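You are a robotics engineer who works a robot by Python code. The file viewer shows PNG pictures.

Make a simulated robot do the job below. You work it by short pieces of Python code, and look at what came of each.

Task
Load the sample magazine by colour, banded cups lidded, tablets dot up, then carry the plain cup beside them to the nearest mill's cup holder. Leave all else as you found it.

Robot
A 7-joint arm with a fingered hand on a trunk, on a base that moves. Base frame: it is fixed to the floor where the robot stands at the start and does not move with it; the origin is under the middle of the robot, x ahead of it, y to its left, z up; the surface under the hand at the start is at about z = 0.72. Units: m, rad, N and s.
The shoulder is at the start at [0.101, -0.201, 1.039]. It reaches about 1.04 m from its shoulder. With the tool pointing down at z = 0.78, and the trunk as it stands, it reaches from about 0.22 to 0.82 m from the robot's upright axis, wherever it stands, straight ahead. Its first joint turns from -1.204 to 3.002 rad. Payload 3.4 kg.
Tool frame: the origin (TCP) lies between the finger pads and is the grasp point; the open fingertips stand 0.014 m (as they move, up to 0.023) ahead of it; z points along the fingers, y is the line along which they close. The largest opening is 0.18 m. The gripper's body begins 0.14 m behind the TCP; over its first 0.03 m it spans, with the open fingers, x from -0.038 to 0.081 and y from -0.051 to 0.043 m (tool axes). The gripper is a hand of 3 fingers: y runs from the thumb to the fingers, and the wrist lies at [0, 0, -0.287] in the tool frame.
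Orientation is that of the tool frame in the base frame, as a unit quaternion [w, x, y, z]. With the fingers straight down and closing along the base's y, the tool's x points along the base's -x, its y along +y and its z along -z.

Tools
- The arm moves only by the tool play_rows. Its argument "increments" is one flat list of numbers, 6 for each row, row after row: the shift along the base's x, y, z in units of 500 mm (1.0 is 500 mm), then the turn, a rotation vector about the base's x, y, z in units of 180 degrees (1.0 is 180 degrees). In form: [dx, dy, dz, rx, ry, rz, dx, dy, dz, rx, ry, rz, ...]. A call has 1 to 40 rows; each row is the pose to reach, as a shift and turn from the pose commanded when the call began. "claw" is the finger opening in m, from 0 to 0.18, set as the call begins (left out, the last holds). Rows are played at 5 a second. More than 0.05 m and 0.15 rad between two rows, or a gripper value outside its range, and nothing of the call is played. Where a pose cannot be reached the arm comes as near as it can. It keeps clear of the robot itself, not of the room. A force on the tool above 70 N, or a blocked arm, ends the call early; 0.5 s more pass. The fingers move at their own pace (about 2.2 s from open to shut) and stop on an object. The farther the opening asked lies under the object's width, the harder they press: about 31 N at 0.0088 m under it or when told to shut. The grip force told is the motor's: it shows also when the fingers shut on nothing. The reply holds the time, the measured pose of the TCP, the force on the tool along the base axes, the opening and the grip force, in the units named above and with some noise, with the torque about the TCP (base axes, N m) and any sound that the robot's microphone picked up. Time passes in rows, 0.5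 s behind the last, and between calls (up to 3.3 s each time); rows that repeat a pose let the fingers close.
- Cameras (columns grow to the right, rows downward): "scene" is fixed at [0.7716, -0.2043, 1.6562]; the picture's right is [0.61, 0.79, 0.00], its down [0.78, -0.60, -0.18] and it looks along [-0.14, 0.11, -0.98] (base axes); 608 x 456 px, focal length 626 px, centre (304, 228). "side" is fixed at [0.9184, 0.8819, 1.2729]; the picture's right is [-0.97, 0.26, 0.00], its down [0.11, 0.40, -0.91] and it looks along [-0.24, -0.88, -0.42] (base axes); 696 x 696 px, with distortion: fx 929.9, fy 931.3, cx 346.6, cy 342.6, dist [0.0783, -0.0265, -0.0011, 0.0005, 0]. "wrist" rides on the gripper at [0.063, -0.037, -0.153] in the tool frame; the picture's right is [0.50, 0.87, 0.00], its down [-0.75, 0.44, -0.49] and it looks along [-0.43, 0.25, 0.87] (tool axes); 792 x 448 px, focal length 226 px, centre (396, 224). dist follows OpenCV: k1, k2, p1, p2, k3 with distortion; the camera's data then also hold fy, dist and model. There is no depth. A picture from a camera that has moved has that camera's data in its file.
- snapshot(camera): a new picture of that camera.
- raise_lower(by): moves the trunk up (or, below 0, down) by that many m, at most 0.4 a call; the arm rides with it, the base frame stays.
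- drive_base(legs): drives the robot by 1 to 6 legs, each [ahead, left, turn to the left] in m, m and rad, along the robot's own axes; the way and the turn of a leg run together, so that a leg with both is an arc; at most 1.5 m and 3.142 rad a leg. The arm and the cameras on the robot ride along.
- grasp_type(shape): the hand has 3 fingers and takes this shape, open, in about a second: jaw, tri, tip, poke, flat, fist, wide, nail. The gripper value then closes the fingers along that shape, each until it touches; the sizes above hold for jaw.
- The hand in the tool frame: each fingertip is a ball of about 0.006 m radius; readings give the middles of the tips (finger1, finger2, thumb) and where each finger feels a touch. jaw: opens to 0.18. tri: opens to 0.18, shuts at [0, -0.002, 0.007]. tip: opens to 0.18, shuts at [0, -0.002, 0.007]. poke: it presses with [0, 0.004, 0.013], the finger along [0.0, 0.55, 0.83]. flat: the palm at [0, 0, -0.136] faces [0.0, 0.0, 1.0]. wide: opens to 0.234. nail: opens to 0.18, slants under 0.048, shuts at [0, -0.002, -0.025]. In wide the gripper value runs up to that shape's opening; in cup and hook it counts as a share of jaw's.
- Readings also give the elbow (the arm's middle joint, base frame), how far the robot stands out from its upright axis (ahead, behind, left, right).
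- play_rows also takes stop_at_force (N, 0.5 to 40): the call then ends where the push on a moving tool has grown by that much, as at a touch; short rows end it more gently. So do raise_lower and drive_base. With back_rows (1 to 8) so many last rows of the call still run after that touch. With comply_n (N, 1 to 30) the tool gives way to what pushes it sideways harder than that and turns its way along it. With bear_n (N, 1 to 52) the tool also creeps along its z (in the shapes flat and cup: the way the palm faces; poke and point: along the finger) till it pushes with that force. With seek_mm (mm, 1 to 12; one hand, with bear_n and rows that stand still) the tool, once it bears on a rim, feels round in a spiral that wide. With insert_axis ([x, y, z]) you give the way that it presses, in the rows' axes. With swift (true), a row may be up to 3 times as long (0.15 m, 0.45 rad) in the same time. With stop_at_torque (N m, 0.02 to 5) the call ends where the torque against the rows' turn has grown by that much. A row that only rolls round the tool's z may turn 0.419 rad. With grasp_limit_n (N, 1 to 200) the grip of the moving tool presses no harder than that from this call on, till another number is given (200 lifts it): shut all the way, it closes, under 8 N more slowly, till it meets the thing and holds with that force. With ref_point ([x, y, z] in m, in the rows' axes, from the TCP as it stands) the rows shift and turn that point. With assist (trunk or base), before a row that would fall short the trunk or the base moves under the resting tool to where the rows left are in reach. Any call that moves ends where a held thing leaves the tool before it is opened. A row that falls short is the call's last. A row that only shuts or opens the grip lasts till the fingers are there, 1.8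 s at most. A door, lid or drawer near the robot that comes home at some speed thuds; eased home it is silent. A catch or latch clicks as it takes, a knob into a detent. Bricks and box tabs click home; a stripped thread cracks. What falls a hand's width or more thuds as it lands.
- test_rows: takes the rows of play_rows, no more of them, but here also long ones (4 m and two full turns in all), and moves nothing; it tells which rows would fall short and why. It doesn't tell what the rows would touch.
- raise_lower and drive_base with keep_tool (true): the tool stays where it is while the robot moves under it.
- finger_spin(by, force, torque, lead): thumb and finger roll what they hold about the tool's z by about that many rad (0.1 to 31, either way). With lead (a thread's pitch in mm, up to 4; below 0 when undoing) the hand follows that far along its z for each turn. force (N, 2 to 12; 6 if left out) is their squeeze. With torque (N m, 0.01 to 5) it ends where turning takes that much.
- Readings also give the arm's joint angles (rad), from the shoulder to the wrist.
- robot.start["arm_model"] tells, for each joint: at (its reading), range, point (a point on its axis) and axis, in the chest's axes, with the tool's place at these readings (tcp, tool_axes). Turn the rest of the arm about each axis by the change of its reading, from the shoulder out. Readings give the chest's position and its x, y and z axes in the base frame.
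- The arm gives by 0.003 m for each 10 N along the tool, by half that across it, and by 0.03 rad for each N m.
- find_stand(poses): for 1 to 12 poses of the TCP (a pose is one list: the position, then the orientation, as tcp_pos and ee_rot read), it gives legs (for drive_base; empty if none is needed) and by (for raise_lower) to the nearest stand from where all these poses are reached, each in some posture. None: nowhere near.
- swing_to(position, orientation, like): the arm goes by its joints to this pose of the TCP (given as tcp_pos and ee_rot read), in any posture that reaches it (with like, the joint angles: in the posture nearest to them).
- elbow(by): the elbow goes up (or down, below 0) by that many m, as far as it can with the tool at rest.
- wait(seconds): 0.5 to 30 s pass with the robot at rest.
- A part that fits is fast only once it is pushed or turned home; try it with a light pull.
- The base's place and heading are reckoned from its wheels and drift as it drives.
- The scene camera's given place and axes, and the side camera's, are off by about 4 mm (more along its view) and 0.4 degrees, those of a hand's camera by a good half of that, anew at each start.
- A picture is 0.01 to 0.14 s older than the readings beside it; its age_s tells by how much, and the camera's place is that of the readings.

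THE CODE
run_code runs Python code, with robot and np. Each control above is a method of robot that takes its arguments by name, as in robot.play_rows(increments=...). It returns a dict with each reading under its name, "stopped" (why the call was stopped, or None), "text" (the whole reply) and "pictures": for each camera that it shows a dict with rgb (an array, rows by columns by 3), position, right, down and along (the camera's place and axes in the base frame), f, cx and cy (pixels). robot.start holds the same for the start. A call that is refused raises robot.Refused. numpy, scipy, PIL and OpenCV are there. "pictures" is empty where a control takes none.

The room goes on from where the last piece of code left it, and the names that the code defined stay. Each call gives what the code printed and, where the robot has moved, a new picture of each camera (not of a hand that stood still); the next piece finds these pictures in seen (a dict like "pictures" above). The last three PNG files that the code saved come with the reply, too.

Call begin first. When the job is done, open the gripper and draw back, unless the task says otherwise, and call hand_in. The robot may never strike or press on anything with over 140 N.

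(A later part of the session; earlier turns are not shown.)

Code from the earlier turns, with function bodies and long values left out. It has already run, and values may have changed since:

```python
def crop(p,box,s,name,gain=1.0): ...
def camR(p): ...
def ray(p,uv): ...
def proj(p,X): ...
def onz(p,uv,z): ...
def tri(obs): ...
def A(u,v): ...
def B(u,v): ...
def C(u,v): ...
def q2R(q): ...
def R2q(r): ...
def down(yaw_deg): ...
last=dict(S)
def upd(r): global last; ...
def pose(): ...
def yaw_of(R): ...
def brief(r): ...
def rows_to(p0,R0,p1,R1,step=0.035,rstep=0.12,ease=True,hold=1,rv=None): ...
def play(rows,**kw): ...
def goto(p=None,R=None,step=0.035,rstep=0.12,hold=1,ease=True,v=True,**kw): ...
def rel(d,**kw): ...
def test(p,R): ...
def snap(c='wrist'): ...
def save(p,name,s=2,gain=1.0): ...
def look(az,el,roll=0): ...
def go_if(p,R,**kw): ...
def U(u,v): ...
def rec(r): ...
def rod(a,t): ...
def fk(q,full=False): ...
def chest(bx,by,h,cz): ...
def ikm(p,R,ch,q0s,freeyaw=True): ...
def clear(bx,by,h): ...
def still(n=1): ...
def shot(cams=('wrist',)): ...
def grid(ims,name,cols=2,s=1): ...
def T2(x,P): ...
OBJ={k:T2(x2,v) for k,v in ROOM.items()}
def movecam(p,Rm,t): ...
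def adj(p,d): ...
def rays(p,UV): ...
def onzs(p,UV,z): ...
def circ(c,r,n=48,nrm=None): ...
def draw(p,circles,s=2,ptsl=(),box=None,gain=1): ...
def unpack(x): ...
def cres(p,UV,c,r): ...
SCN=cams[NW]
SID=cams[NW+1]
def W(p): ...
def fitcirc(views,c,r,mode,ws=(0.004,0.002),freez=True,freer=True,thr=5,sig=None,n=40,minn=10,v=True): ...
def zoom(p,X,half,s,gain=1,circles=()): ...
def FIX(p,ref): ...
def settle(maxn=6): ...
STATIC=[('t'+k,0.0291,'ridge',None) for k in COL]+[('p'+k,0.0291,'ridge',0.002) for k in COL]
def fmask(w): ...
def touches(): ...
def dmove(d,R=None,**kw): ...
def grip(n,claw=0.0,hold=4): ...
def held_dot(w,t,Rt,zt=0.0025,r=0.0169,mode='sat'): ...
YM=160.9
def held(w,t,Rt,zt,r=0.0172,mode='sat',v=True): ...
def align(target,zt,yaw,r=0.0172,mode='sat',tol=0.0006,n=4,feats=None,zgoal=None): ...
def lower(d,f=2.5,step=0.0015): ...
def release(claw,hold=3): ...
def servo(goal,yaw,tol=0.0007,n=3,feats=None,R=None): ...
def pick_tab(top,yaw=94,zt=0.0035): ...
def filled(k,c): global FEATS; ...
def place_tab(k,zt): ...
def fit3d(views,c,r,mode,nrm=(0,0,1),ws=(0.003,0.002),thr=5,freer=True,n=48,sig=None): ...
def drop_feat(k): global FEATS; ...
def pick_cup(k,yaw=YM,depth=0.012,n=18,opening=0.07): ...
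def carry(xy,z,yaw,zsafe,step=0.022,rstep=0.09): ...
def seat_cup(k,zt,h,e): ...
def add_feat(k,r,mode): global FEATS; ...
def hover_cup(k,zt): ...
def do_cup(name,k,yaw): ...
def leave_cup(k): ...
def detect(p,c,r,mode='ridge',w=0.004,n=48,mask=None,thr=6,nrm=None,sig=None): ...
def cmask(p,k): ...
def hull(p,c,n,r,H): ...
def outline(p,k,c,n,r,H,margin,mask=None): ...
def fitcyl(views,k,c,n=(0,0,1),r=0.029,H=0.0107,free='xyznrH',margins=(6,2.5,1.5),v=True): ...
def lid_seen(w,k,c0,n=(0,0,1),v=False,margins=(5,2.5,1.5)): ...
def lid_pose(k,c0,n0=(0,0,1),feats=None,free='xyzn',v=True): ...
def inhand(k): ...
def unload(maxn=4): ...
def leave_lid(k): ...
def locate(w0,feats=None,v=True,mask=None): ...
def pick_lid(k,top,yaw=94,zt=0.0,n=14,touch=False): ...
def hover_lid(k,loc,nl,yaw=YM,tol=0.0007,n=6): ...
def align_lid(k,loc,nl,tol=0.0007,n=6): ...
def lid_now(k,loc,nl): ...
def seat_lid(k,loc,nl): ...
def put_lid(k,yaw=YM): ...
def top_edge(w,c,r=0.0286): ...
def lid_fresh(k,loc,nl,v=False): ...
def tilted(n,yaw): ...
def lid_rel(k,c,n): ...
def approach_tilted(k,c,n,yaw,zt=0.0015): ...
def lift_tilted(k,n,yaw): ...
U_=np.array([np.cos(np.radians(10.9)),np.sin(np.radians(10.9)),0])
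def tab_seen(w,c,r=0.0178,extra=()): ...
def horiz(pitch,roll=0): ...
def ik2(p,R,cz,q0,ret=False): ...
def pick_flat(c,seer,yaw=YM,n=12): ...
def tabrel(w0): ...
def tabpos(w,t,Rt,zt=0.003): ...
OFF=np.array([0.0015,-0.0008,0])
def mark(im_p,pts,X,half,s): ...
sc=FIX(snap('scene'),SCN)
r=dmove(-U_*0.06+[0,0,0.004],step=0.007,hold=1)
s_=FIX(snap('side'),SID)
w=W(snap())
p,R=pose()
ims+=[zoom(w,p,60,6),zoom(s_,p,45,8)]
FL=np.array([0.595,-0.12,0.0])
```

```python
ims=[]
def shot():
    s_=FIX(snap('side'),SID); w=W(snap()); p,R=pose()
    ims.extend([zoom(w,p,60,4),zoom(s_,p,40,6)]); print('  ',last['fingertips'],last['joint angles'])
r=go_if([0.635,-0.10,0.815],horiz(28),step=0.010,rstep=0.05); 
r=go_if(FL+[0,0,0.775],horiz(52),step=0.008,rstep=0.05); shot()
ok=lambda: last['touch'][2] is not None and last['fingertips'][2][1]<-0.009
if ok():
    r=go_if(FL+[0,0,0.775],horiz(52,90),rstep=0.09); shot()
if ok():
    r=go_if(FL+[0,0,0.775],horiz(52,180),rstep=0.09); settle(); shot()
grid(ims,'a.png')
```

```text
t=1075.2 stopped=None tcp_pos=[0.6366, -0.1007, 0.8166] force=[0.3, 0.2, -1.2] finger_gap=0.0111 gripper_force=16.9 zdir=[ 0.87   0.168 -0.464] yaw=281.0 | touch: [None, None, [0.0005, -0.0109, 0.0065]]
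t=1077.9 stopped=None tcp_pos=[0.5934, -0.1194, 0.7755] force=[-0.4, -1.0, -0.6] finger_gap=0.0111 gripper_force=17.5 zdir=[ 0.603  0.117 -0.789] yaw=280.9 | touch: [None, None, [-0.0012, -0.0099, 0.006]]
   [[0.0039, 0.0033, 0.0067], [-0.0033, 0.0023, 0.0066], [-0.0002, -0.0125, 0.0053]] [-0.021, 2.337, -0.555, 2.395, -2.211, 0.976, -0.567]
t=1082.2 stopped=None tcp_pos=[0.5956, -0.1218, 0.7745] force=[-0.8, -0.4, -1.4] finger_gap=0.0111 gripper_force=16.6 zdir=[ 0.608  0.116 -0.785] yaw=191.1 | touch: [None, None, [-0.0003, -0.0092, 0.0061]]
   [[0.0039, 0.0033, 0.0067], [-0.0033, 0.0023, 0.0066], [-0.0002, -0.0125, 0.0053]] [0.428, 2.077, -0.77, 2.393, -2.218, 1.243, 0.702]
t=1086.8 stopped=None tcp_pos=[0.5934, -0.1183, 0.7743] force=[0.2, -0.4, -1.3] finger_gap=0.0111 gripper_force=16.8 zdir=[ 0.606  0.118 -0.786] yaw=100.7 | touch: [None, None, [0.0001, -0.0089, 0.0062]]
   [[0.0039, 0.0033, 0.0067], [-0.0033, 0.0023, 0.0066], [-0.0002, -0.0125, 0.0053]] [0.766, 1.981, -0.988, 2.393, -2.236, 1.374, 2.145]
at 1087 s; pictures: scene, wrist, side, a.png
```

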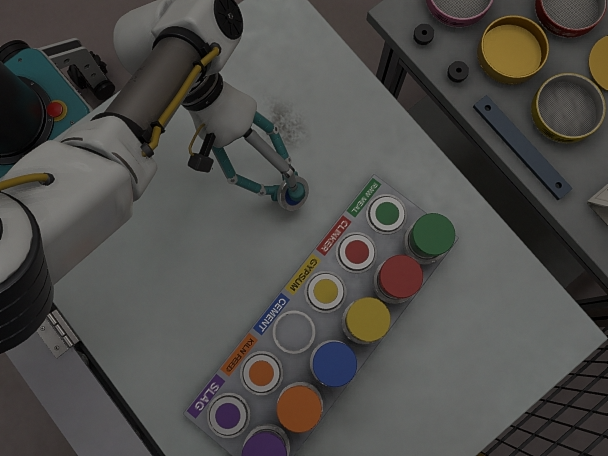

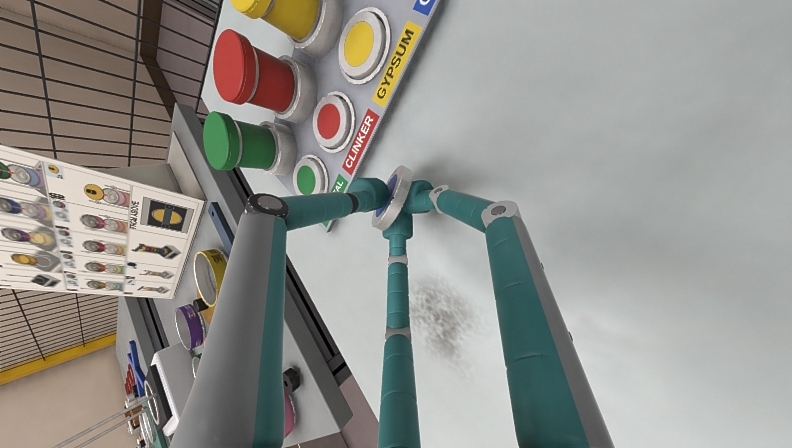

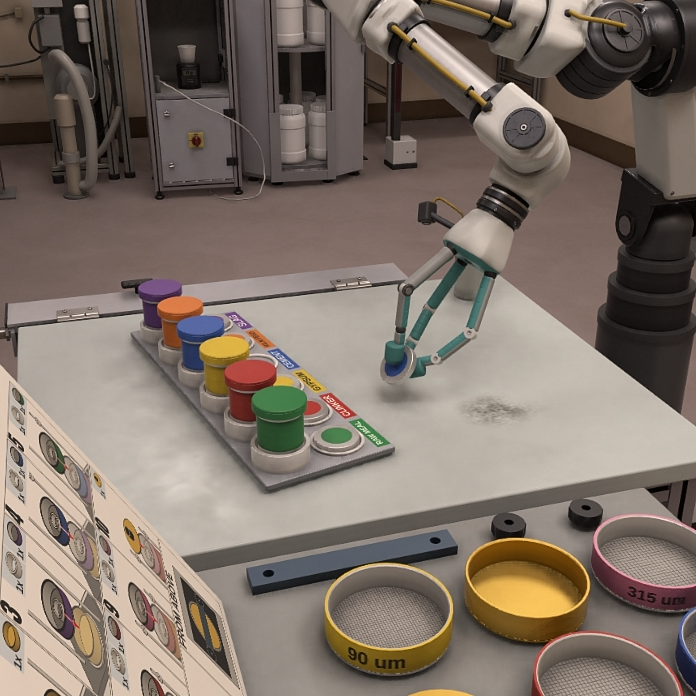

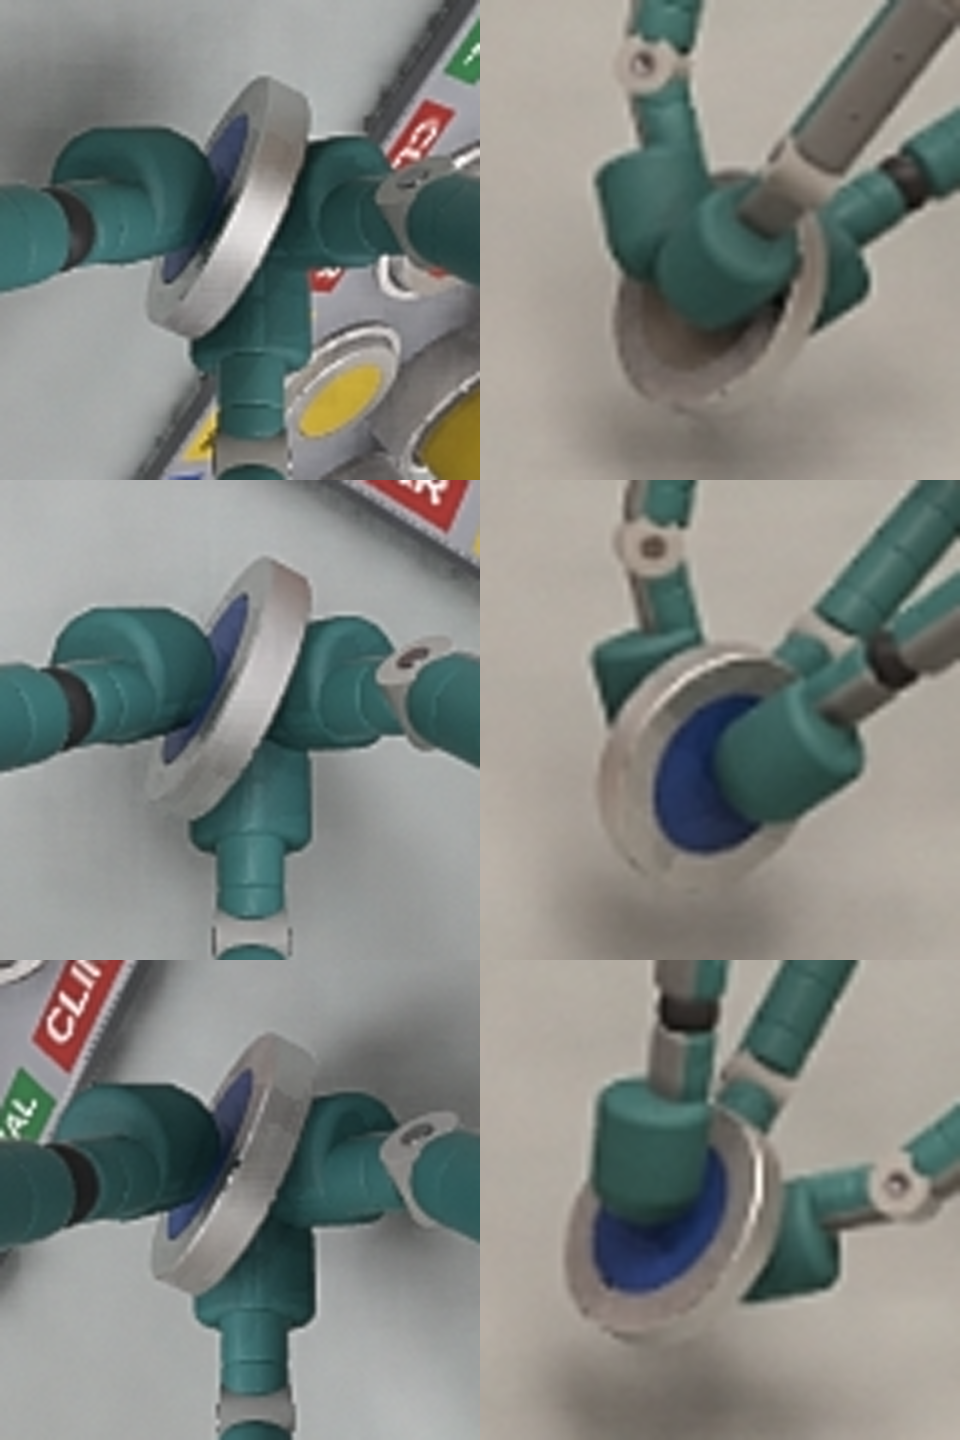

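```python
ims=[]
dmove([0,0,-0.015],horiz(50,180),step=0.004,v=False); 
st=lower(0.022,f=1.5,step=0.0012); shot()
s_=FIX(snap('side'),SID); p,R=pose()
grid([zoom(W(snap()),p,60,6),zoom(s_,p,40,9)],'a.png')
```

```text
lower: stopped in row 13: the force on the tool changed by as much 
t=1092.5 stopped=None tcp_pos=[0.5955, -0.119, 0.7465] force=[-0.5, -0.7, -0.1] mean force=[0.14, -0.3, 0.04] finger_gap=0.0111 gripper_force=17.1 zdir=[ 0.626  0.122 -0.77 ] yaw=101.2 | touch: [None, None, [-0.0001, -0.0088, 0.0059]]
   [[0.0039, 0.0033, 0.0067], [-0.0033, 0.0023, 0.0066], [-0.0002, -0.0125, 0.0053]] [0.726, 1.909, -1.026, 2.388, -2.346, 1.408, 2.21]
at 1092 s; pictures: scene, wrist, side, a.png
```

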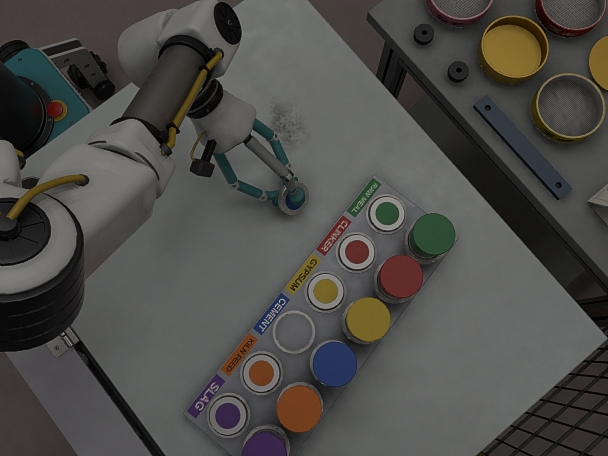

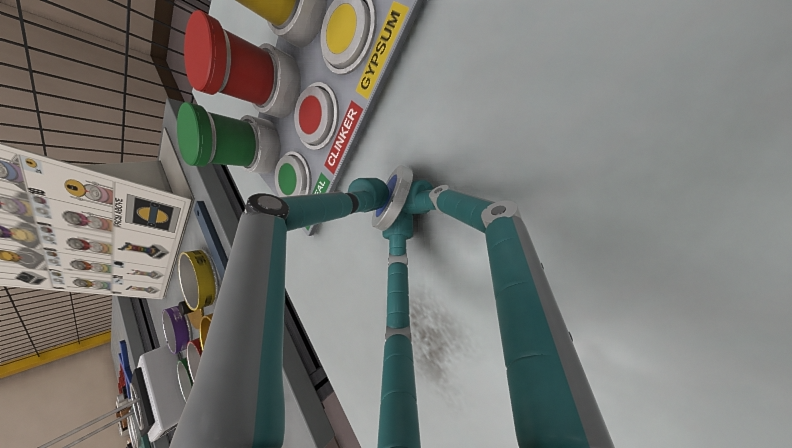

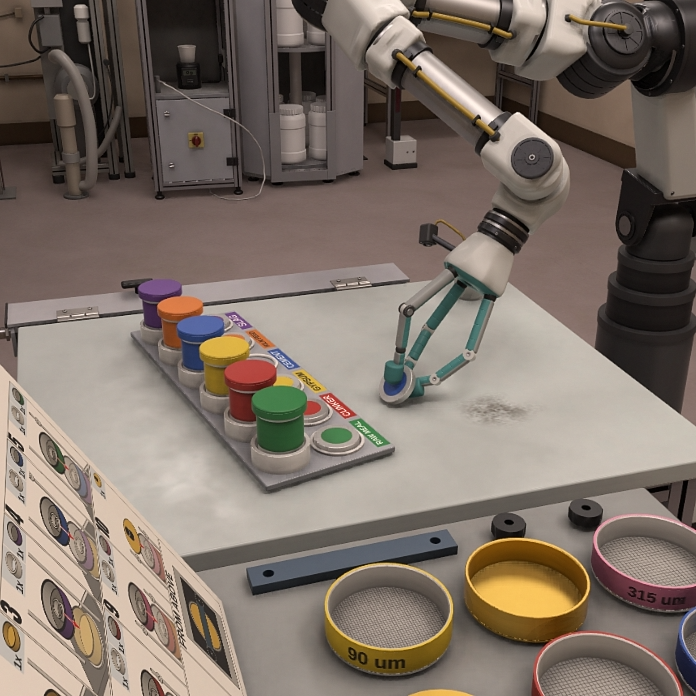

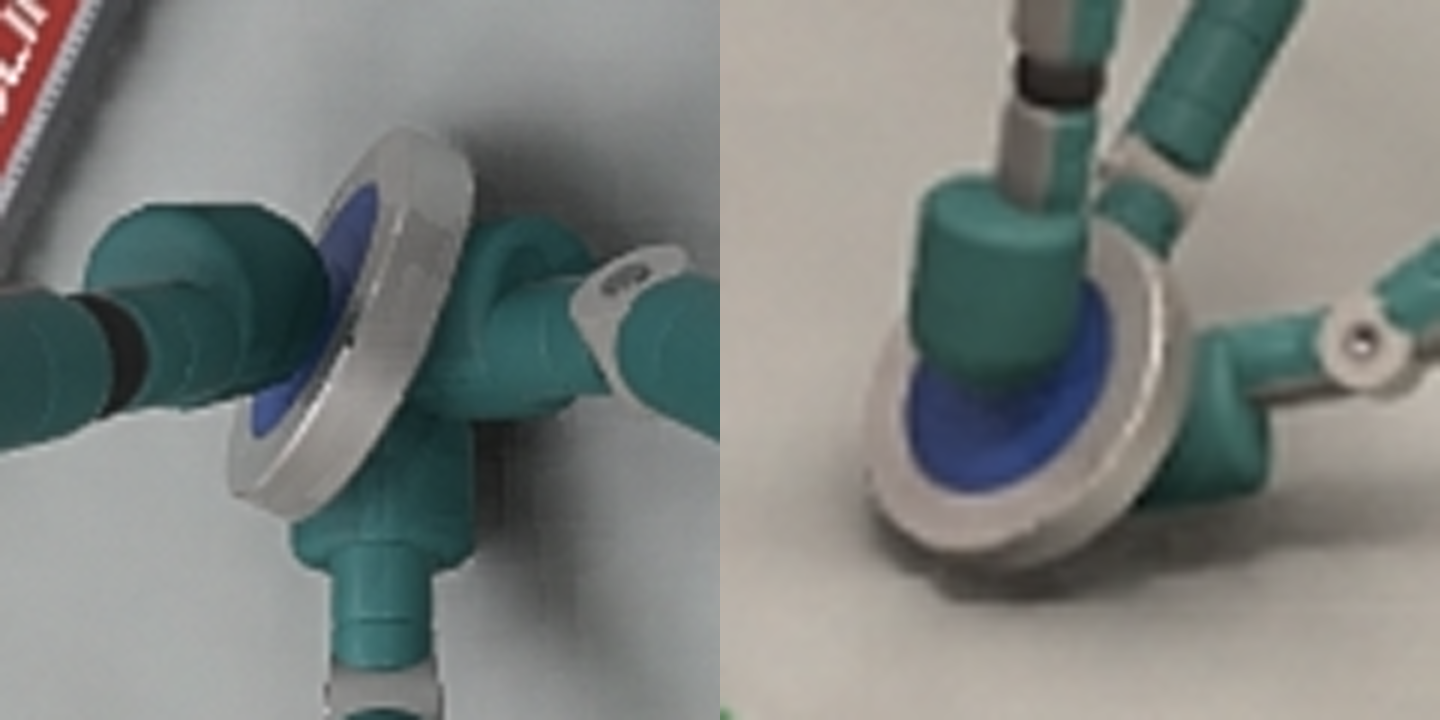

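```python
ims=[]
release(0.026,3); shot()
r=dmove(-U_*0.016,step=0.002,ease=False,stop_at_force=4); shot()
r=dmove(-U_*0.02,step=0.002,ease=False,stop_at_force=4); shot()
grid(ims,'a.png')
```

```text
t=1094.0 stopped=None tcp_pos=[0.5955, -0.119, 0.7465] force=[-0.4, 0.0, -1.1] mean force=[-0.24, -0.05, -0.24] finger_gap=0.028 gripper_force=0.0 zdir=[ 0.626  0.123 -0.77 ] yaw=101.3
   [[0.0163, 0.0098, 0.0069], [-0.0175, 0.0095, 0.0066], [-0.0005, -0.0191, 0.0067]] [0.726, 1.909, -1.026, 2.388, -2.346, 1.408, 2.21]
t=1096.1 stopped=None tcp_pos=[0.5796, -0.1232, 0.747] force=[0.0, 0.8, 0.3] finger_gap=0.028 gripper_force=0.0 zdir=[ 0.624  0.122 -0.771] yaw=101.1
   [[0.0163, 0.0098, 0.0069], [-0.0175, 0.0095, 0.0066], [-0.0005, -0.0191, 0.0067]] [0.726, 1.885, -1.018, 2.424, -2.353, 1.459, 2.239]
t=1098.7 stopped=None tcp_pos=[0.5584, -0.1255, 0.7465] force=[0.7, -0.1, 0.8] finger_gap=0.028 gripper_force=0.1 zdir=[ 0.625  0.123 -0.771] yaw=101.2
   [[0.0163, 0.0098, 0.0069], [-0.0175, 0.0095, 0.0066], [-0.0005, -0.0191, 0.0067]] [0.726, 1.845, -1.004, 2.468, -2.358, 1.531, 2.276]
at 1099 s; pictures: scene, wrist, side, a.png
```

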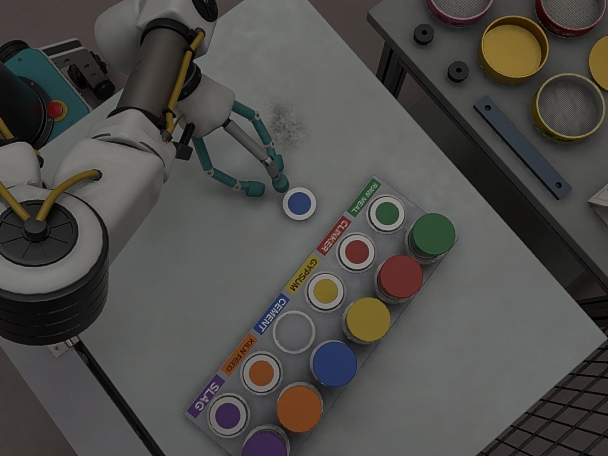

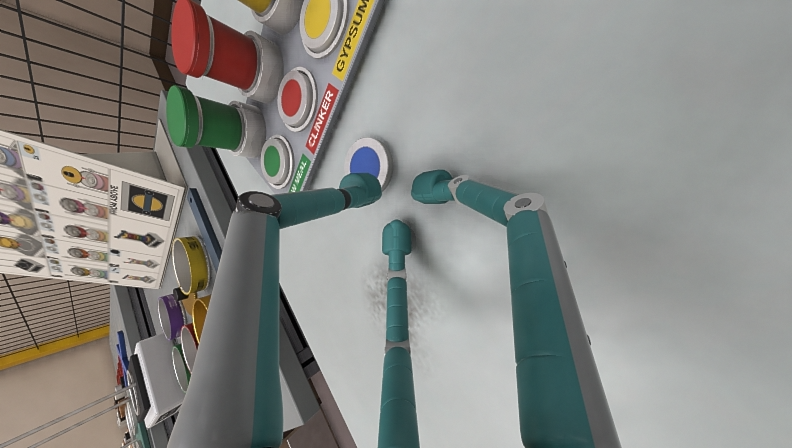

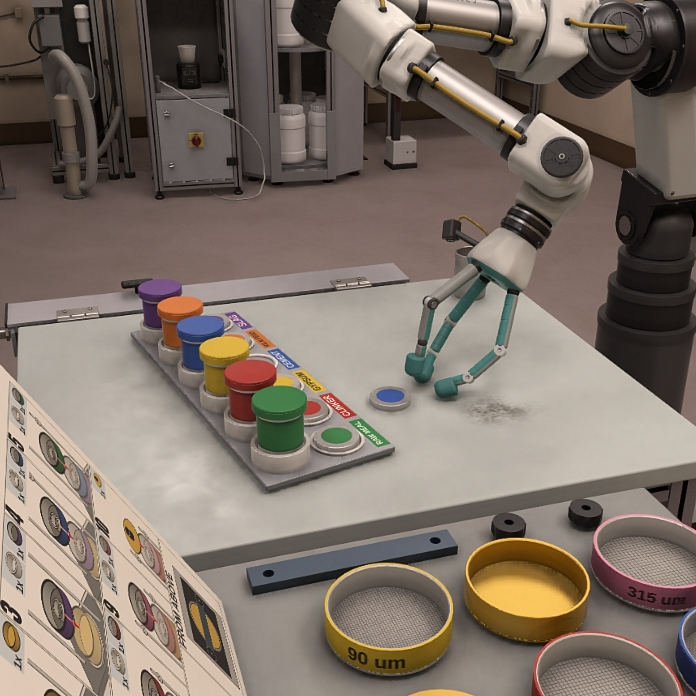

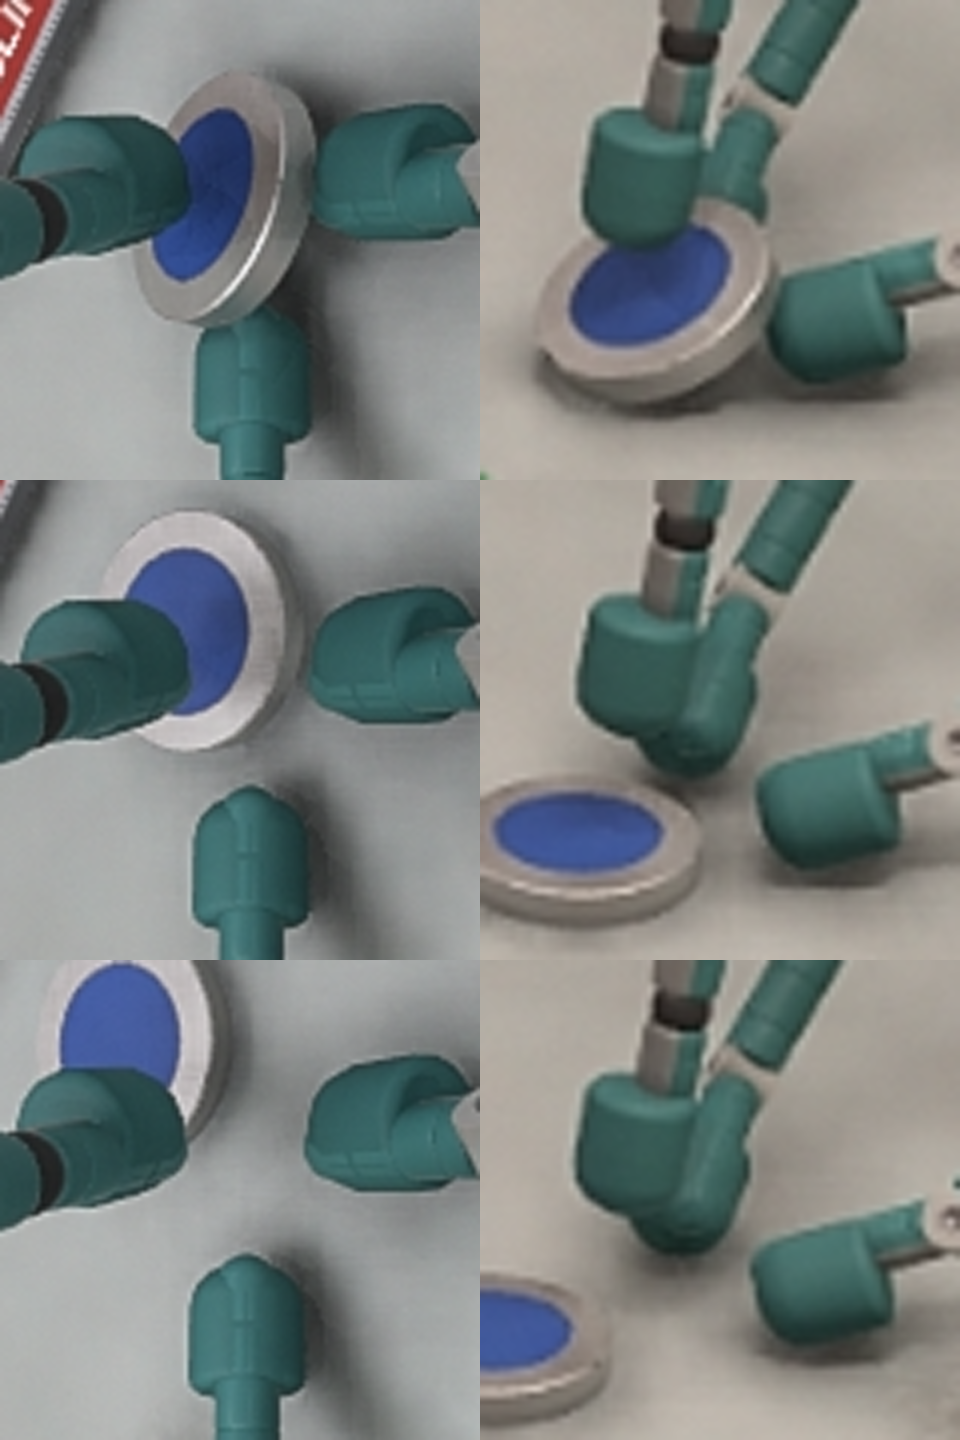

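```python
s_=FIX(snap('side'),SID); sc=FIX(snap('scene'),SCN)
c0=onz(sc,(299,204),0.7328); c0=np.array(c0).reshape(-1)[:3]; print(c0)
res=fitcirc([(s_,None),(sc,None)],c0,0.0172,'sat'); cB=res[0]; cB[2]=0.7328; print(cB)
dmove([0.02,0,0.05],step=0.012,v=False)
r=go_if([cB[0],cB[1],0.82],down(YM),step=0.02,rstep=0.1); settle(); print(last['joint angles'])
seer=lambda w,c: fitcirc([(w,None)],c,0.0172,'sat',ws=(0.004,0.002),freez=False,v=True)[0]
zt=pick_flat(cB,seer,YM,n=11); print(zt)
```

```text
[ 0.6166 -0.1157  0.7328]
[ 0.6155 -0.1148  0.7326] 0.0168 82 0.08
[ 0.6155 -0.1148  0.7328]
t=1103.9 stopped=None tcp_pos=[0.6151, -0.1139, 0.8198] force=[-0.5, 1.2, -0.3] finger_gap=0.028 gripper_force=0.1 zdir=[ 0.     0.002 -1.   ] yaw=160.7
[0.845, 2.15, -1.093, 1.845, -1.201, 1.134, 0.068]
t=1108.5 stopped=None tcp_pos=[0.6133, -0.1142, 0.7608] force=[-0.7, 0.9, -0.5] mean force=[0.04, 0.2, -0.23] finger_gap=0.028 gripper_force=0.2 zdir=[ 0.     0.002 -1.   ] yaw=160.7
t=1109.7 stopped=None tcp_pos=[0.6133, -0.1142, 0.7608] force=[1.2, 0.3, -0.8] mean force=[-0.18, -0.02, 0.09] finger_gap=0.0663 gripper_force=0.0 zdir=[ 0.     0.002 -1.   ] yaw=160.7
[ 0.6159 -0.1147  0.7328] 0.0171 42 0.01
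[ 0.6159 -0.1147  0.7328] 0.0172 42 0.02
lower: stopped in row 8: the force on the tool changed by as much a
t=1116.8 stopped=None tcp_pos=[0.6159, -0.115, 0.7344] force=[0.5, -0.1, 3.5] mean force=[0.2, 0.26, 2.22] finger_gap=0.0664 gripper_force=0.0 zdir=[-0.004  0.001 -1.   ] yaw=160.8 | touch: [None, [-0.0347, 0.0194, 0.0151], None]
[ 0.6164 -0.1149  0.7328] 0.0172 42 0.01
  in tool [0.4 0.4 2. ]
t=1118.5 stopped=None tcp_pos=[0.6161, -0.1152, 0.7341] force=[-0.6, 0.9, 0.4] mean force=[-0.39, -0.26, 1.67] finger_gap=0.0481 gripper_force=10.6 zdir=[-0.002 -0.002 -1.   ] yaw=160.8 | touch: [[0.0222, 0.0125, 0.0069], [-0.0228, 0.013, 0.0077], [0.0002, -0.0247, 0.0061]]
   tips [[0.0258, 0.0134, 0.0073], [-0.0257, 0.0147, 0.0076], [-0.0006, -0.0289, 0.0065]]
t=1121.3 stopped=None tcp_pos=[0.616, -0.1169, 0.7443] force=[0.4, 0.0, -1.4] mean force=[0.23, 0.33, -1.19] finger_gap=0.0481 gripper_force=11.4 zdir=[-0.002 -0.002 -1.   ] yaw=160.8 | touch: [[0.0223, 0.0131, 0.007], [-0.0233, 0.014, 0.0073], [-0.0002, -0.0253, 0.0061]]
[[0.0258, 0.0134, 0.0073], [-0.0257, 0.0147, 0.0076], [-0.0006, -0.0289, 0.0065]]
0.002001507337652586
at 1121 s; pictures: scene, wrist, side, a.png
```

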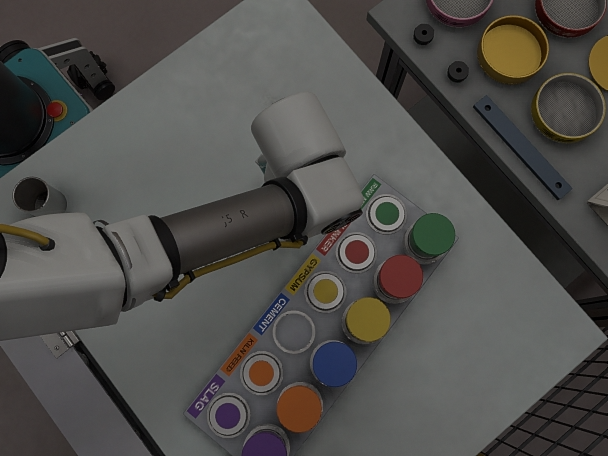

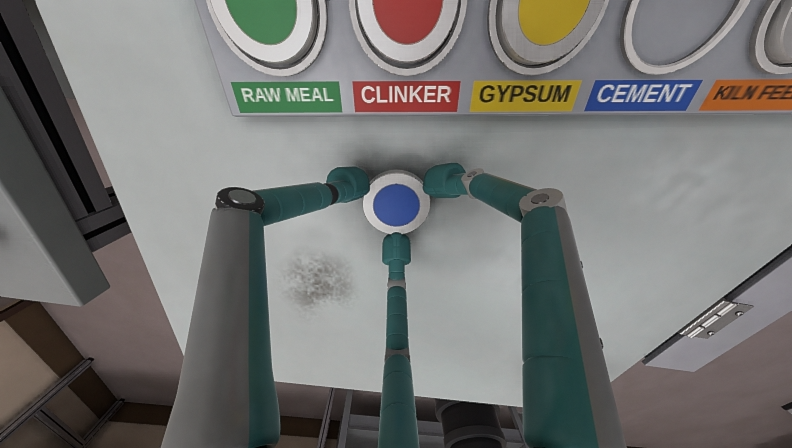

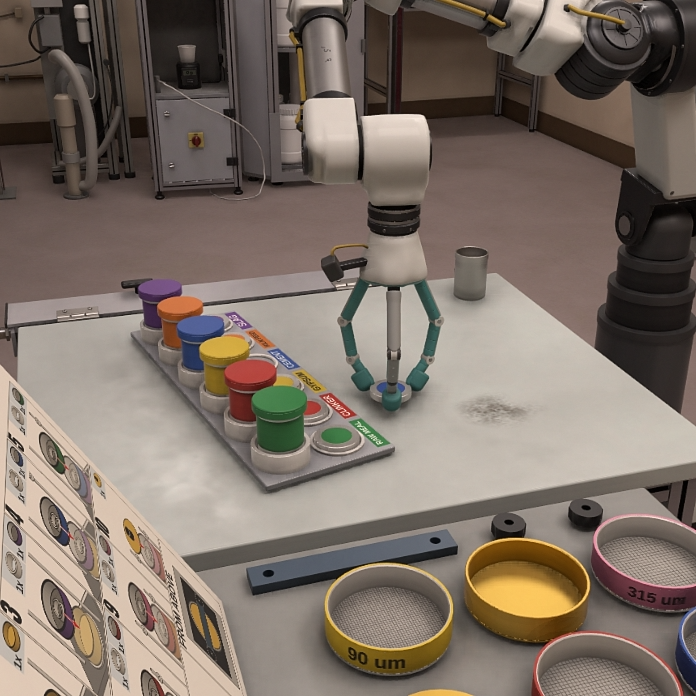

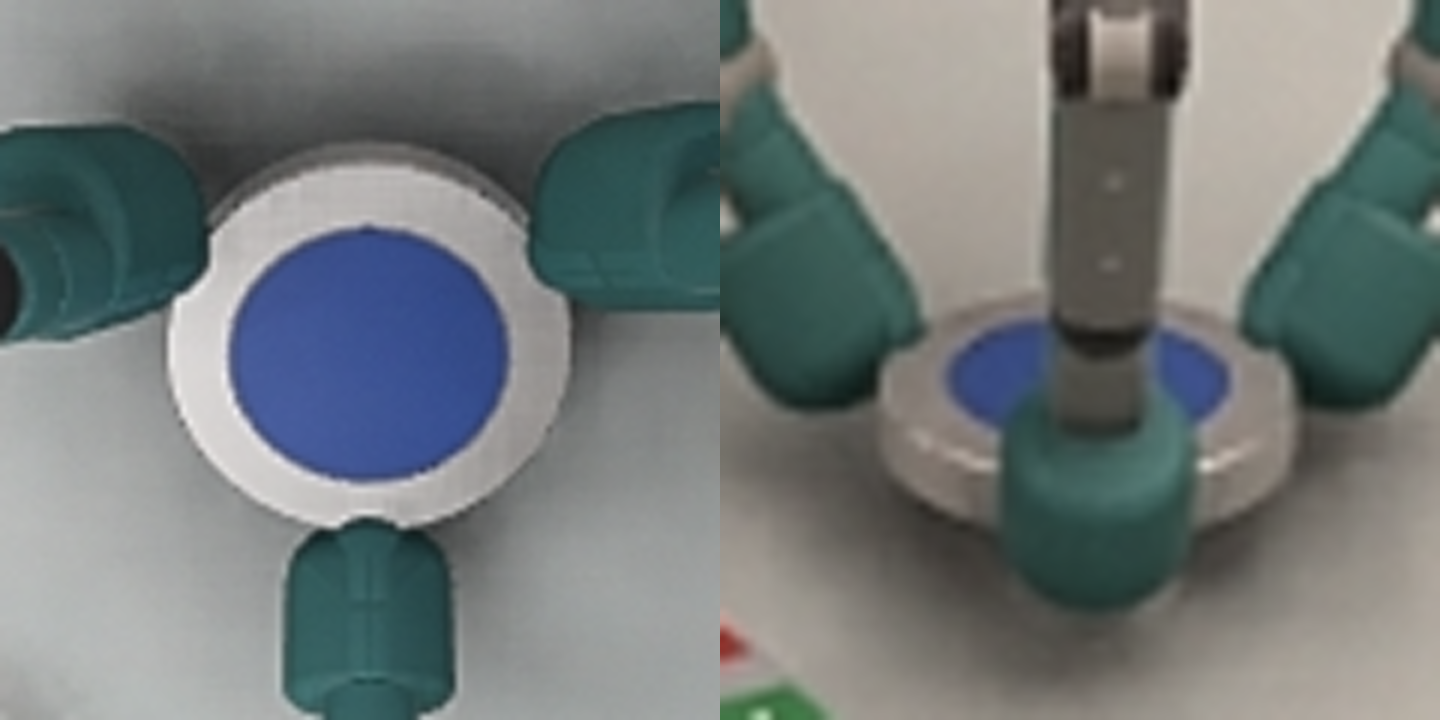

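```python
T=OBJ['tB']
g=T-U_*0.12; g[2]=0.755
r=goto(g,down(YM),step=0.010); 
g=T-U_*0.10; g[2]=0.768
r=goto(g,down(YM),step=0.007,v=False)
g=T+down(YM).apply([0,-0.0015,0])+OFF; g[2]=0.766
r=goto(g,down(YM),step=0.008); settle()
g[2]=0.7575; r=goto(g,down(YM),step=0.004); settle()
w,t,h,e=align(T,zt,YM)
s_=FIX(snap('side'),SID)
grid([zoom(w,t,90,4,circles=[(T,0.031)]),zoom(s_,t,90,4)],'a.png')
```

```text
t=1125.2 stopped=None tcp_pos=[0.639, -0.2677, 0.7546] force=[-0.4, 0.3, -0.4] finger_gap=0.0483 gripper_force=11.3 zdir=[-0.002  0.    -1.   ] yaw=160.8 | touch: [[0.0215, 0.013, 0.0069], [-0.0223, 0.0129, 0.0071], [0.0001, -0.0253, 0.0058]]
t=1130.2 stopped=None tcp_pos=[0.7572, -0.2451, 0.766] force=[0.0, -0.2, -0.4] finger_gap=0.0484 gripper_force=10.7 zdir=[ 0.001  0.004 -1.   ] yaw=161.4 | touch: [[0.0218, 0.0126, 0.0069], [-0.022, 0.0131, 0.0072], [0.0005, -0.0248, 0.006]]
t=1132.1 stopped=None tcp_pos=[0.7575, -0.2448, 0.7578] force=[-0.2, -0.5, -0.4] finger_gap=0.0488 gripper_force=11.0 zdir=[ 0.003  0.004 -1.   ] yaw=160.8 | touch: [[0.0216, 0.0128, 0.007], [-0.0223, 0.0137, 0.0067], [0.0004, -0.0249, 0.0062]]
  locate 7 corr mm [-0.7  0.7  0.1] tool [ 0.757  -0.2439  0.7569] vs read [-0.9  1.  -1. ] zdir [-0.001  0.004 -1.   ]
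  held at [ 0.7564 -0.2442  0.7549] r 0.0172 in tool [-0.4  0.5  2. ]
  err mm [-0.9 -1.2]
  locate 7 corr mm [ 1.5  0.7 -0.3] tool [ 0.7559 -0.2451  0.7572] vs read [-1.   0.7 -0.3] zdir [-0.006 -0.005 -1.   ]
  held at [ 0.7554 -0.2458  0.7552] r 0.0172 in tool [-0.3  0.7  2. ]
  err mm [0.1 0.4]
at 1134 s; pictures: scene, wrist, side, a.png
```

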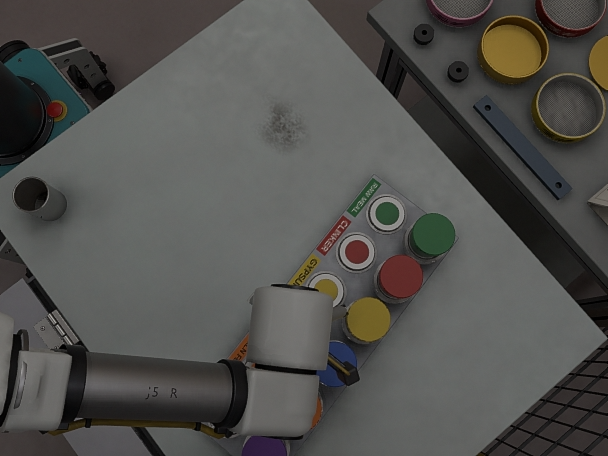

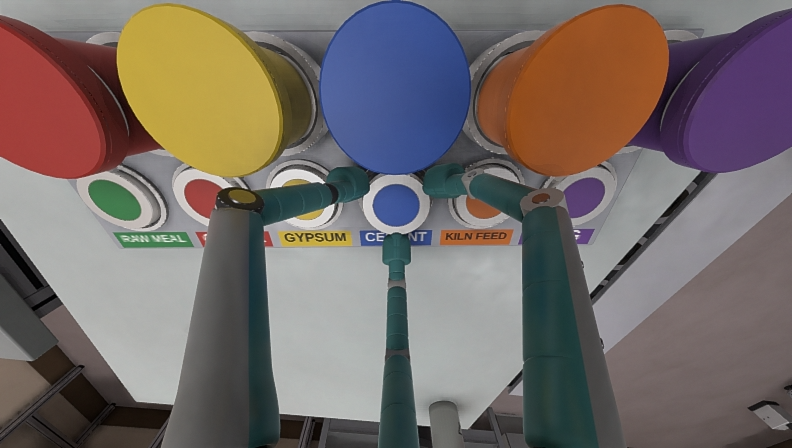

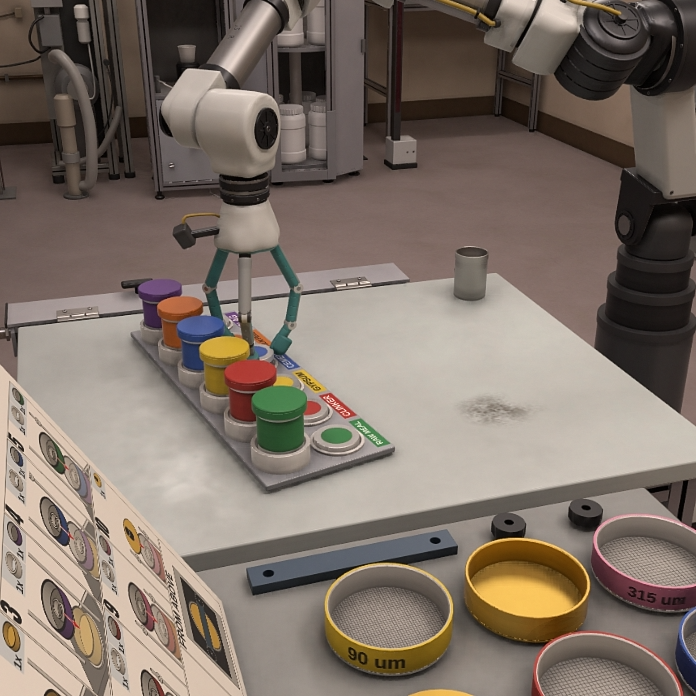

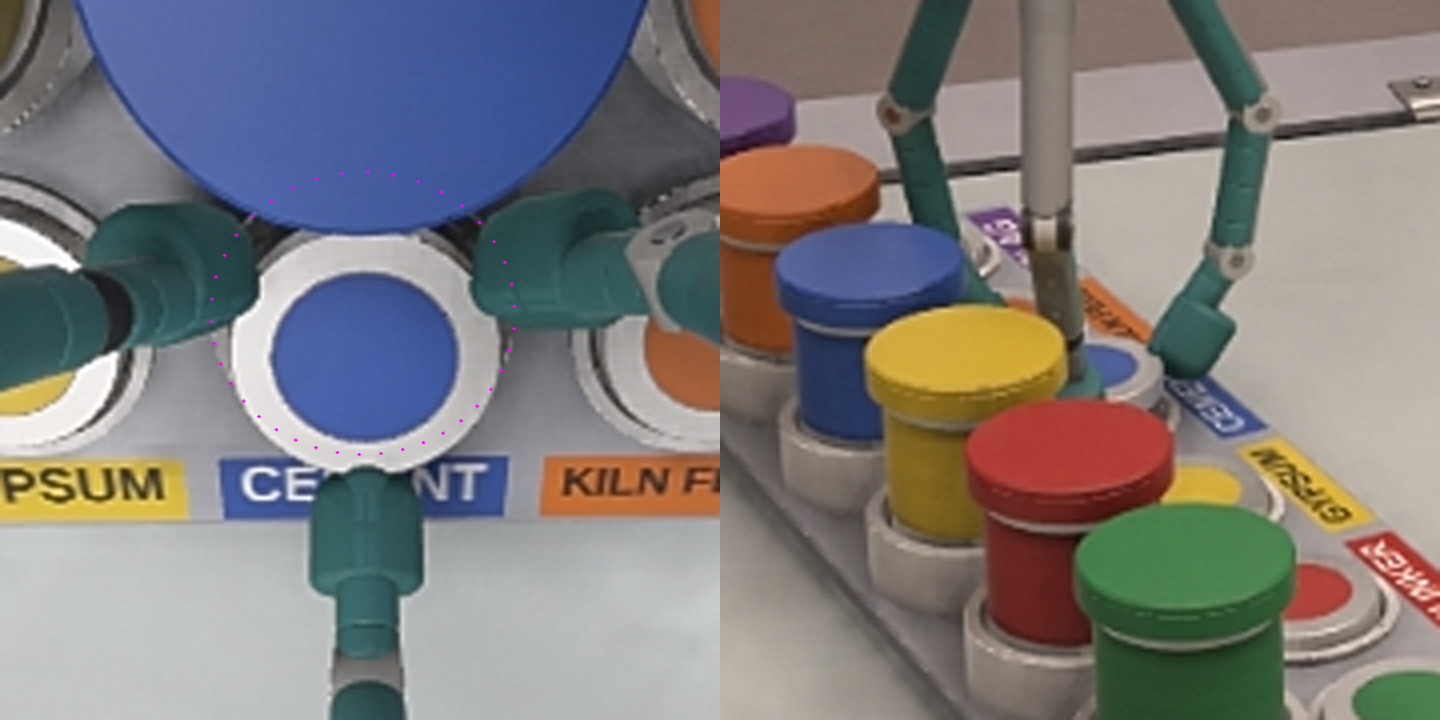

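```python
lower(h[2]-0.7434+0.002,f=2.0,step=0.0012)
w,t,Rt=locate(snap()); h=held(w,t,Rt,zt); print(h-T)
if h[2]<0.7485 and np.linalg.norm((h-T)[:2])<0.0016:
    release(0.057)
    dmove([0,0,0.02],step=0.004,v=True,stop_at_force=3)
    dmove([0,0,0.08]-U_*0.01,step=0.012,v=False); settle()
    STATIC[:]=[f for f in STATIC if f[0]!='tB']
    w,t,Rt=locate(snap()); s_=FIX(snap('side'),SID)
    res=fitcirc([(w,fmask(w))],np.r_[T[:2],0.7435],0.0171,'sat',freez=False); print('PLACED',res[0]-T); filled('B',res[0])
    grid([zoom(w,T,90,4),zoom(s_,T,90,4)],'a.png')
```

```text
lower: stopped in row 10: the force on the tool changed by as much 
t=1137.2 stopped=None tcp_pos=[0.756, -0.2458, 0.7483] force=[-0.9, -0.1, -0.9] mean force=[-0.12, 0.19, -0.82] finger_gap=0.0488 gripper_force=11.0 zdir=[-0.007 -0.005 -1.   ] yaw=160.8 | touch: [[0.0217, 0.013, 0.0063], [-0.0218, 0.0138, 0.0064], [0.0002, -0.0252, 0.0057]]
  locate 6 corr mm [0.3 1.7 0.2] tool [ 0.7555 -0.245   0.7489] vs read [-0.5  0.8  0.6] zdir [-0.006 -0.005 -1.   ]
  held at [ 0.7551 -0.2457  0.7469] r 0.0172 in tool [-0.2  0.8  2. ]
[-0.0004 -0.0003  0.0089]
t=1138.7 stopped=None tcp_pos=[0.7564, -0.2458, 0.7478] force=[0.2, -0.5, -0.4] mean force=[0.07, 0.09, 0.1] finger_gap=0.0562 gripper_force=0.0 zdir=[-0.007 -0.005 -1.   ] yaw=160.8
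t=1140.7 stopped=None tcp_pos=[0.7586, -0.2464, 0.7685] force=[0.3, -0.1, 0.6] finger_gap=0.0564 gripper_force=0.0 zdir=[-0.007 -0.005 -1.   ] yaw=160.8
  locate 11 corr mm [-1.5 -0.5 -0.1] tool [ 0.7468 -0.2473  0.8484] vs read [-1.6  0.1  0.2] zdir [-0.007 -0.005 -1.   ]
[ 0.7547 -0.2454  0.7435] 0.0171 42 0.01
PLACED [-0.0008  0.      0.0055]
at 1144 s; pictures: scene, wrist, side, a.png
```

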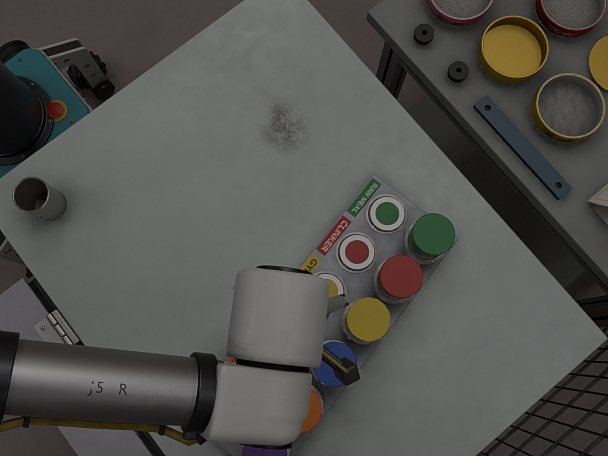

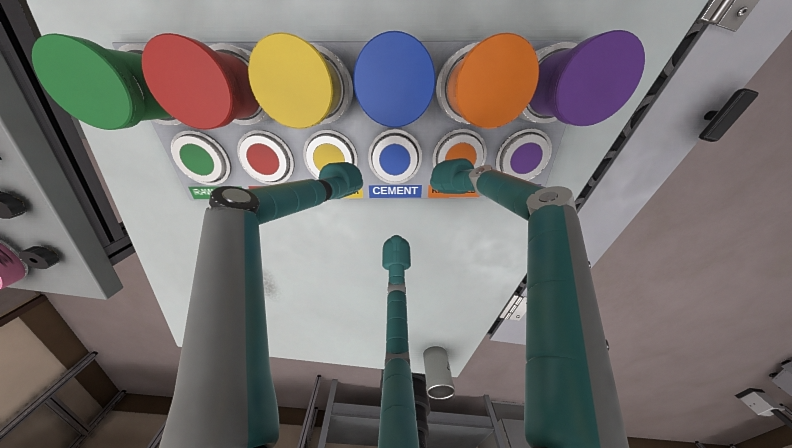

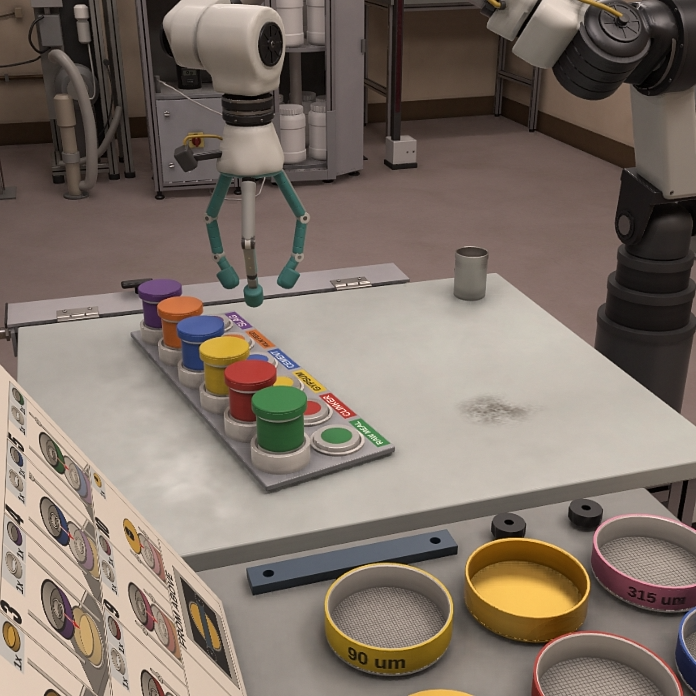

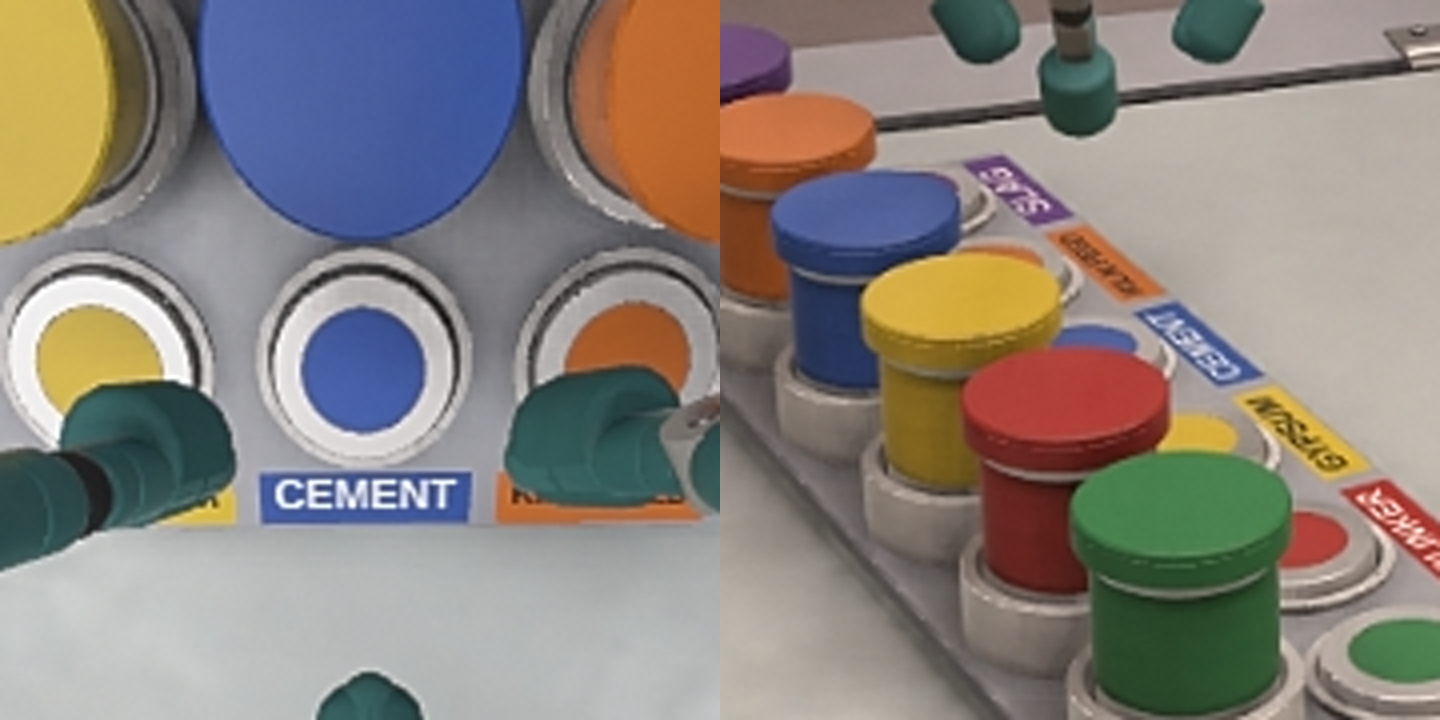

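```python
Rv=look(10.9,-50,0)
g=np.array([0.62,-0.225,0.80])
r=go_if([0.68,-0.235,0.86],down(YM),step=0.02,claw=0.12)
r=go_if(g+[0,0,0.0],Rv,step=0.02); settle()
w,t,Rt=locate(snap()); s_=FIX(snap('side'),SID); sc=FIX(snap('scene'),SCN)
save(w,'a.png')
for k in 'GRYBOP':
    a=fitcirc([(w,fmask(w)),(sc,None),(s_,None)],OBJ['d'+k],0.0171,'sat',v=False)
    print(k,np.round((a[0]-OBJ['t'+k])*1e3,1))
```

```text
t=1145.5 stopped=None tcp_pos=[0.6794, -0.2358, 0.8611] force=[-0.5, -0.6, -0.5] finger_gap=0.1214 gripper_force=0.1 zdir=[ 0.006 -0.003 -1.   ] yaw=160.8
NOT REACHED would fall short: row 6, 7, 8, 9 (row 6: joint 4 at its end (1 is at the shoulder); short by 0.004 m and 0.052 rad; the last pose is in reach with the trunk moved by 0.05 m; with assist the robot looks for a place from which the rows are in reach)
fingertips at the last pose, as now bent (base frame): [[0.65, -0.277, 0.828], [0.603, -0.228, 0.735], [0.627, -0.165, 0.827]]
  locate 6 corr mm [-0.1  0.   0.1] tool [ 0.6786 -0.2345  0.8613] vs read [-0.7  1.2  0.2] zdir [ 0.003 -0.001 -1.   ]
G [0.7 0.3 5.4]
R [0.6 0.5 5.4]
Y [-0.   0.4  5.4]
B [-0.8  0.1  4.8]
O [ 0.1 -0.1  5.5]
P [-0.  -0.5  5. ]
at 1146 s; pictures: scene, wrist, side, a.png
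```

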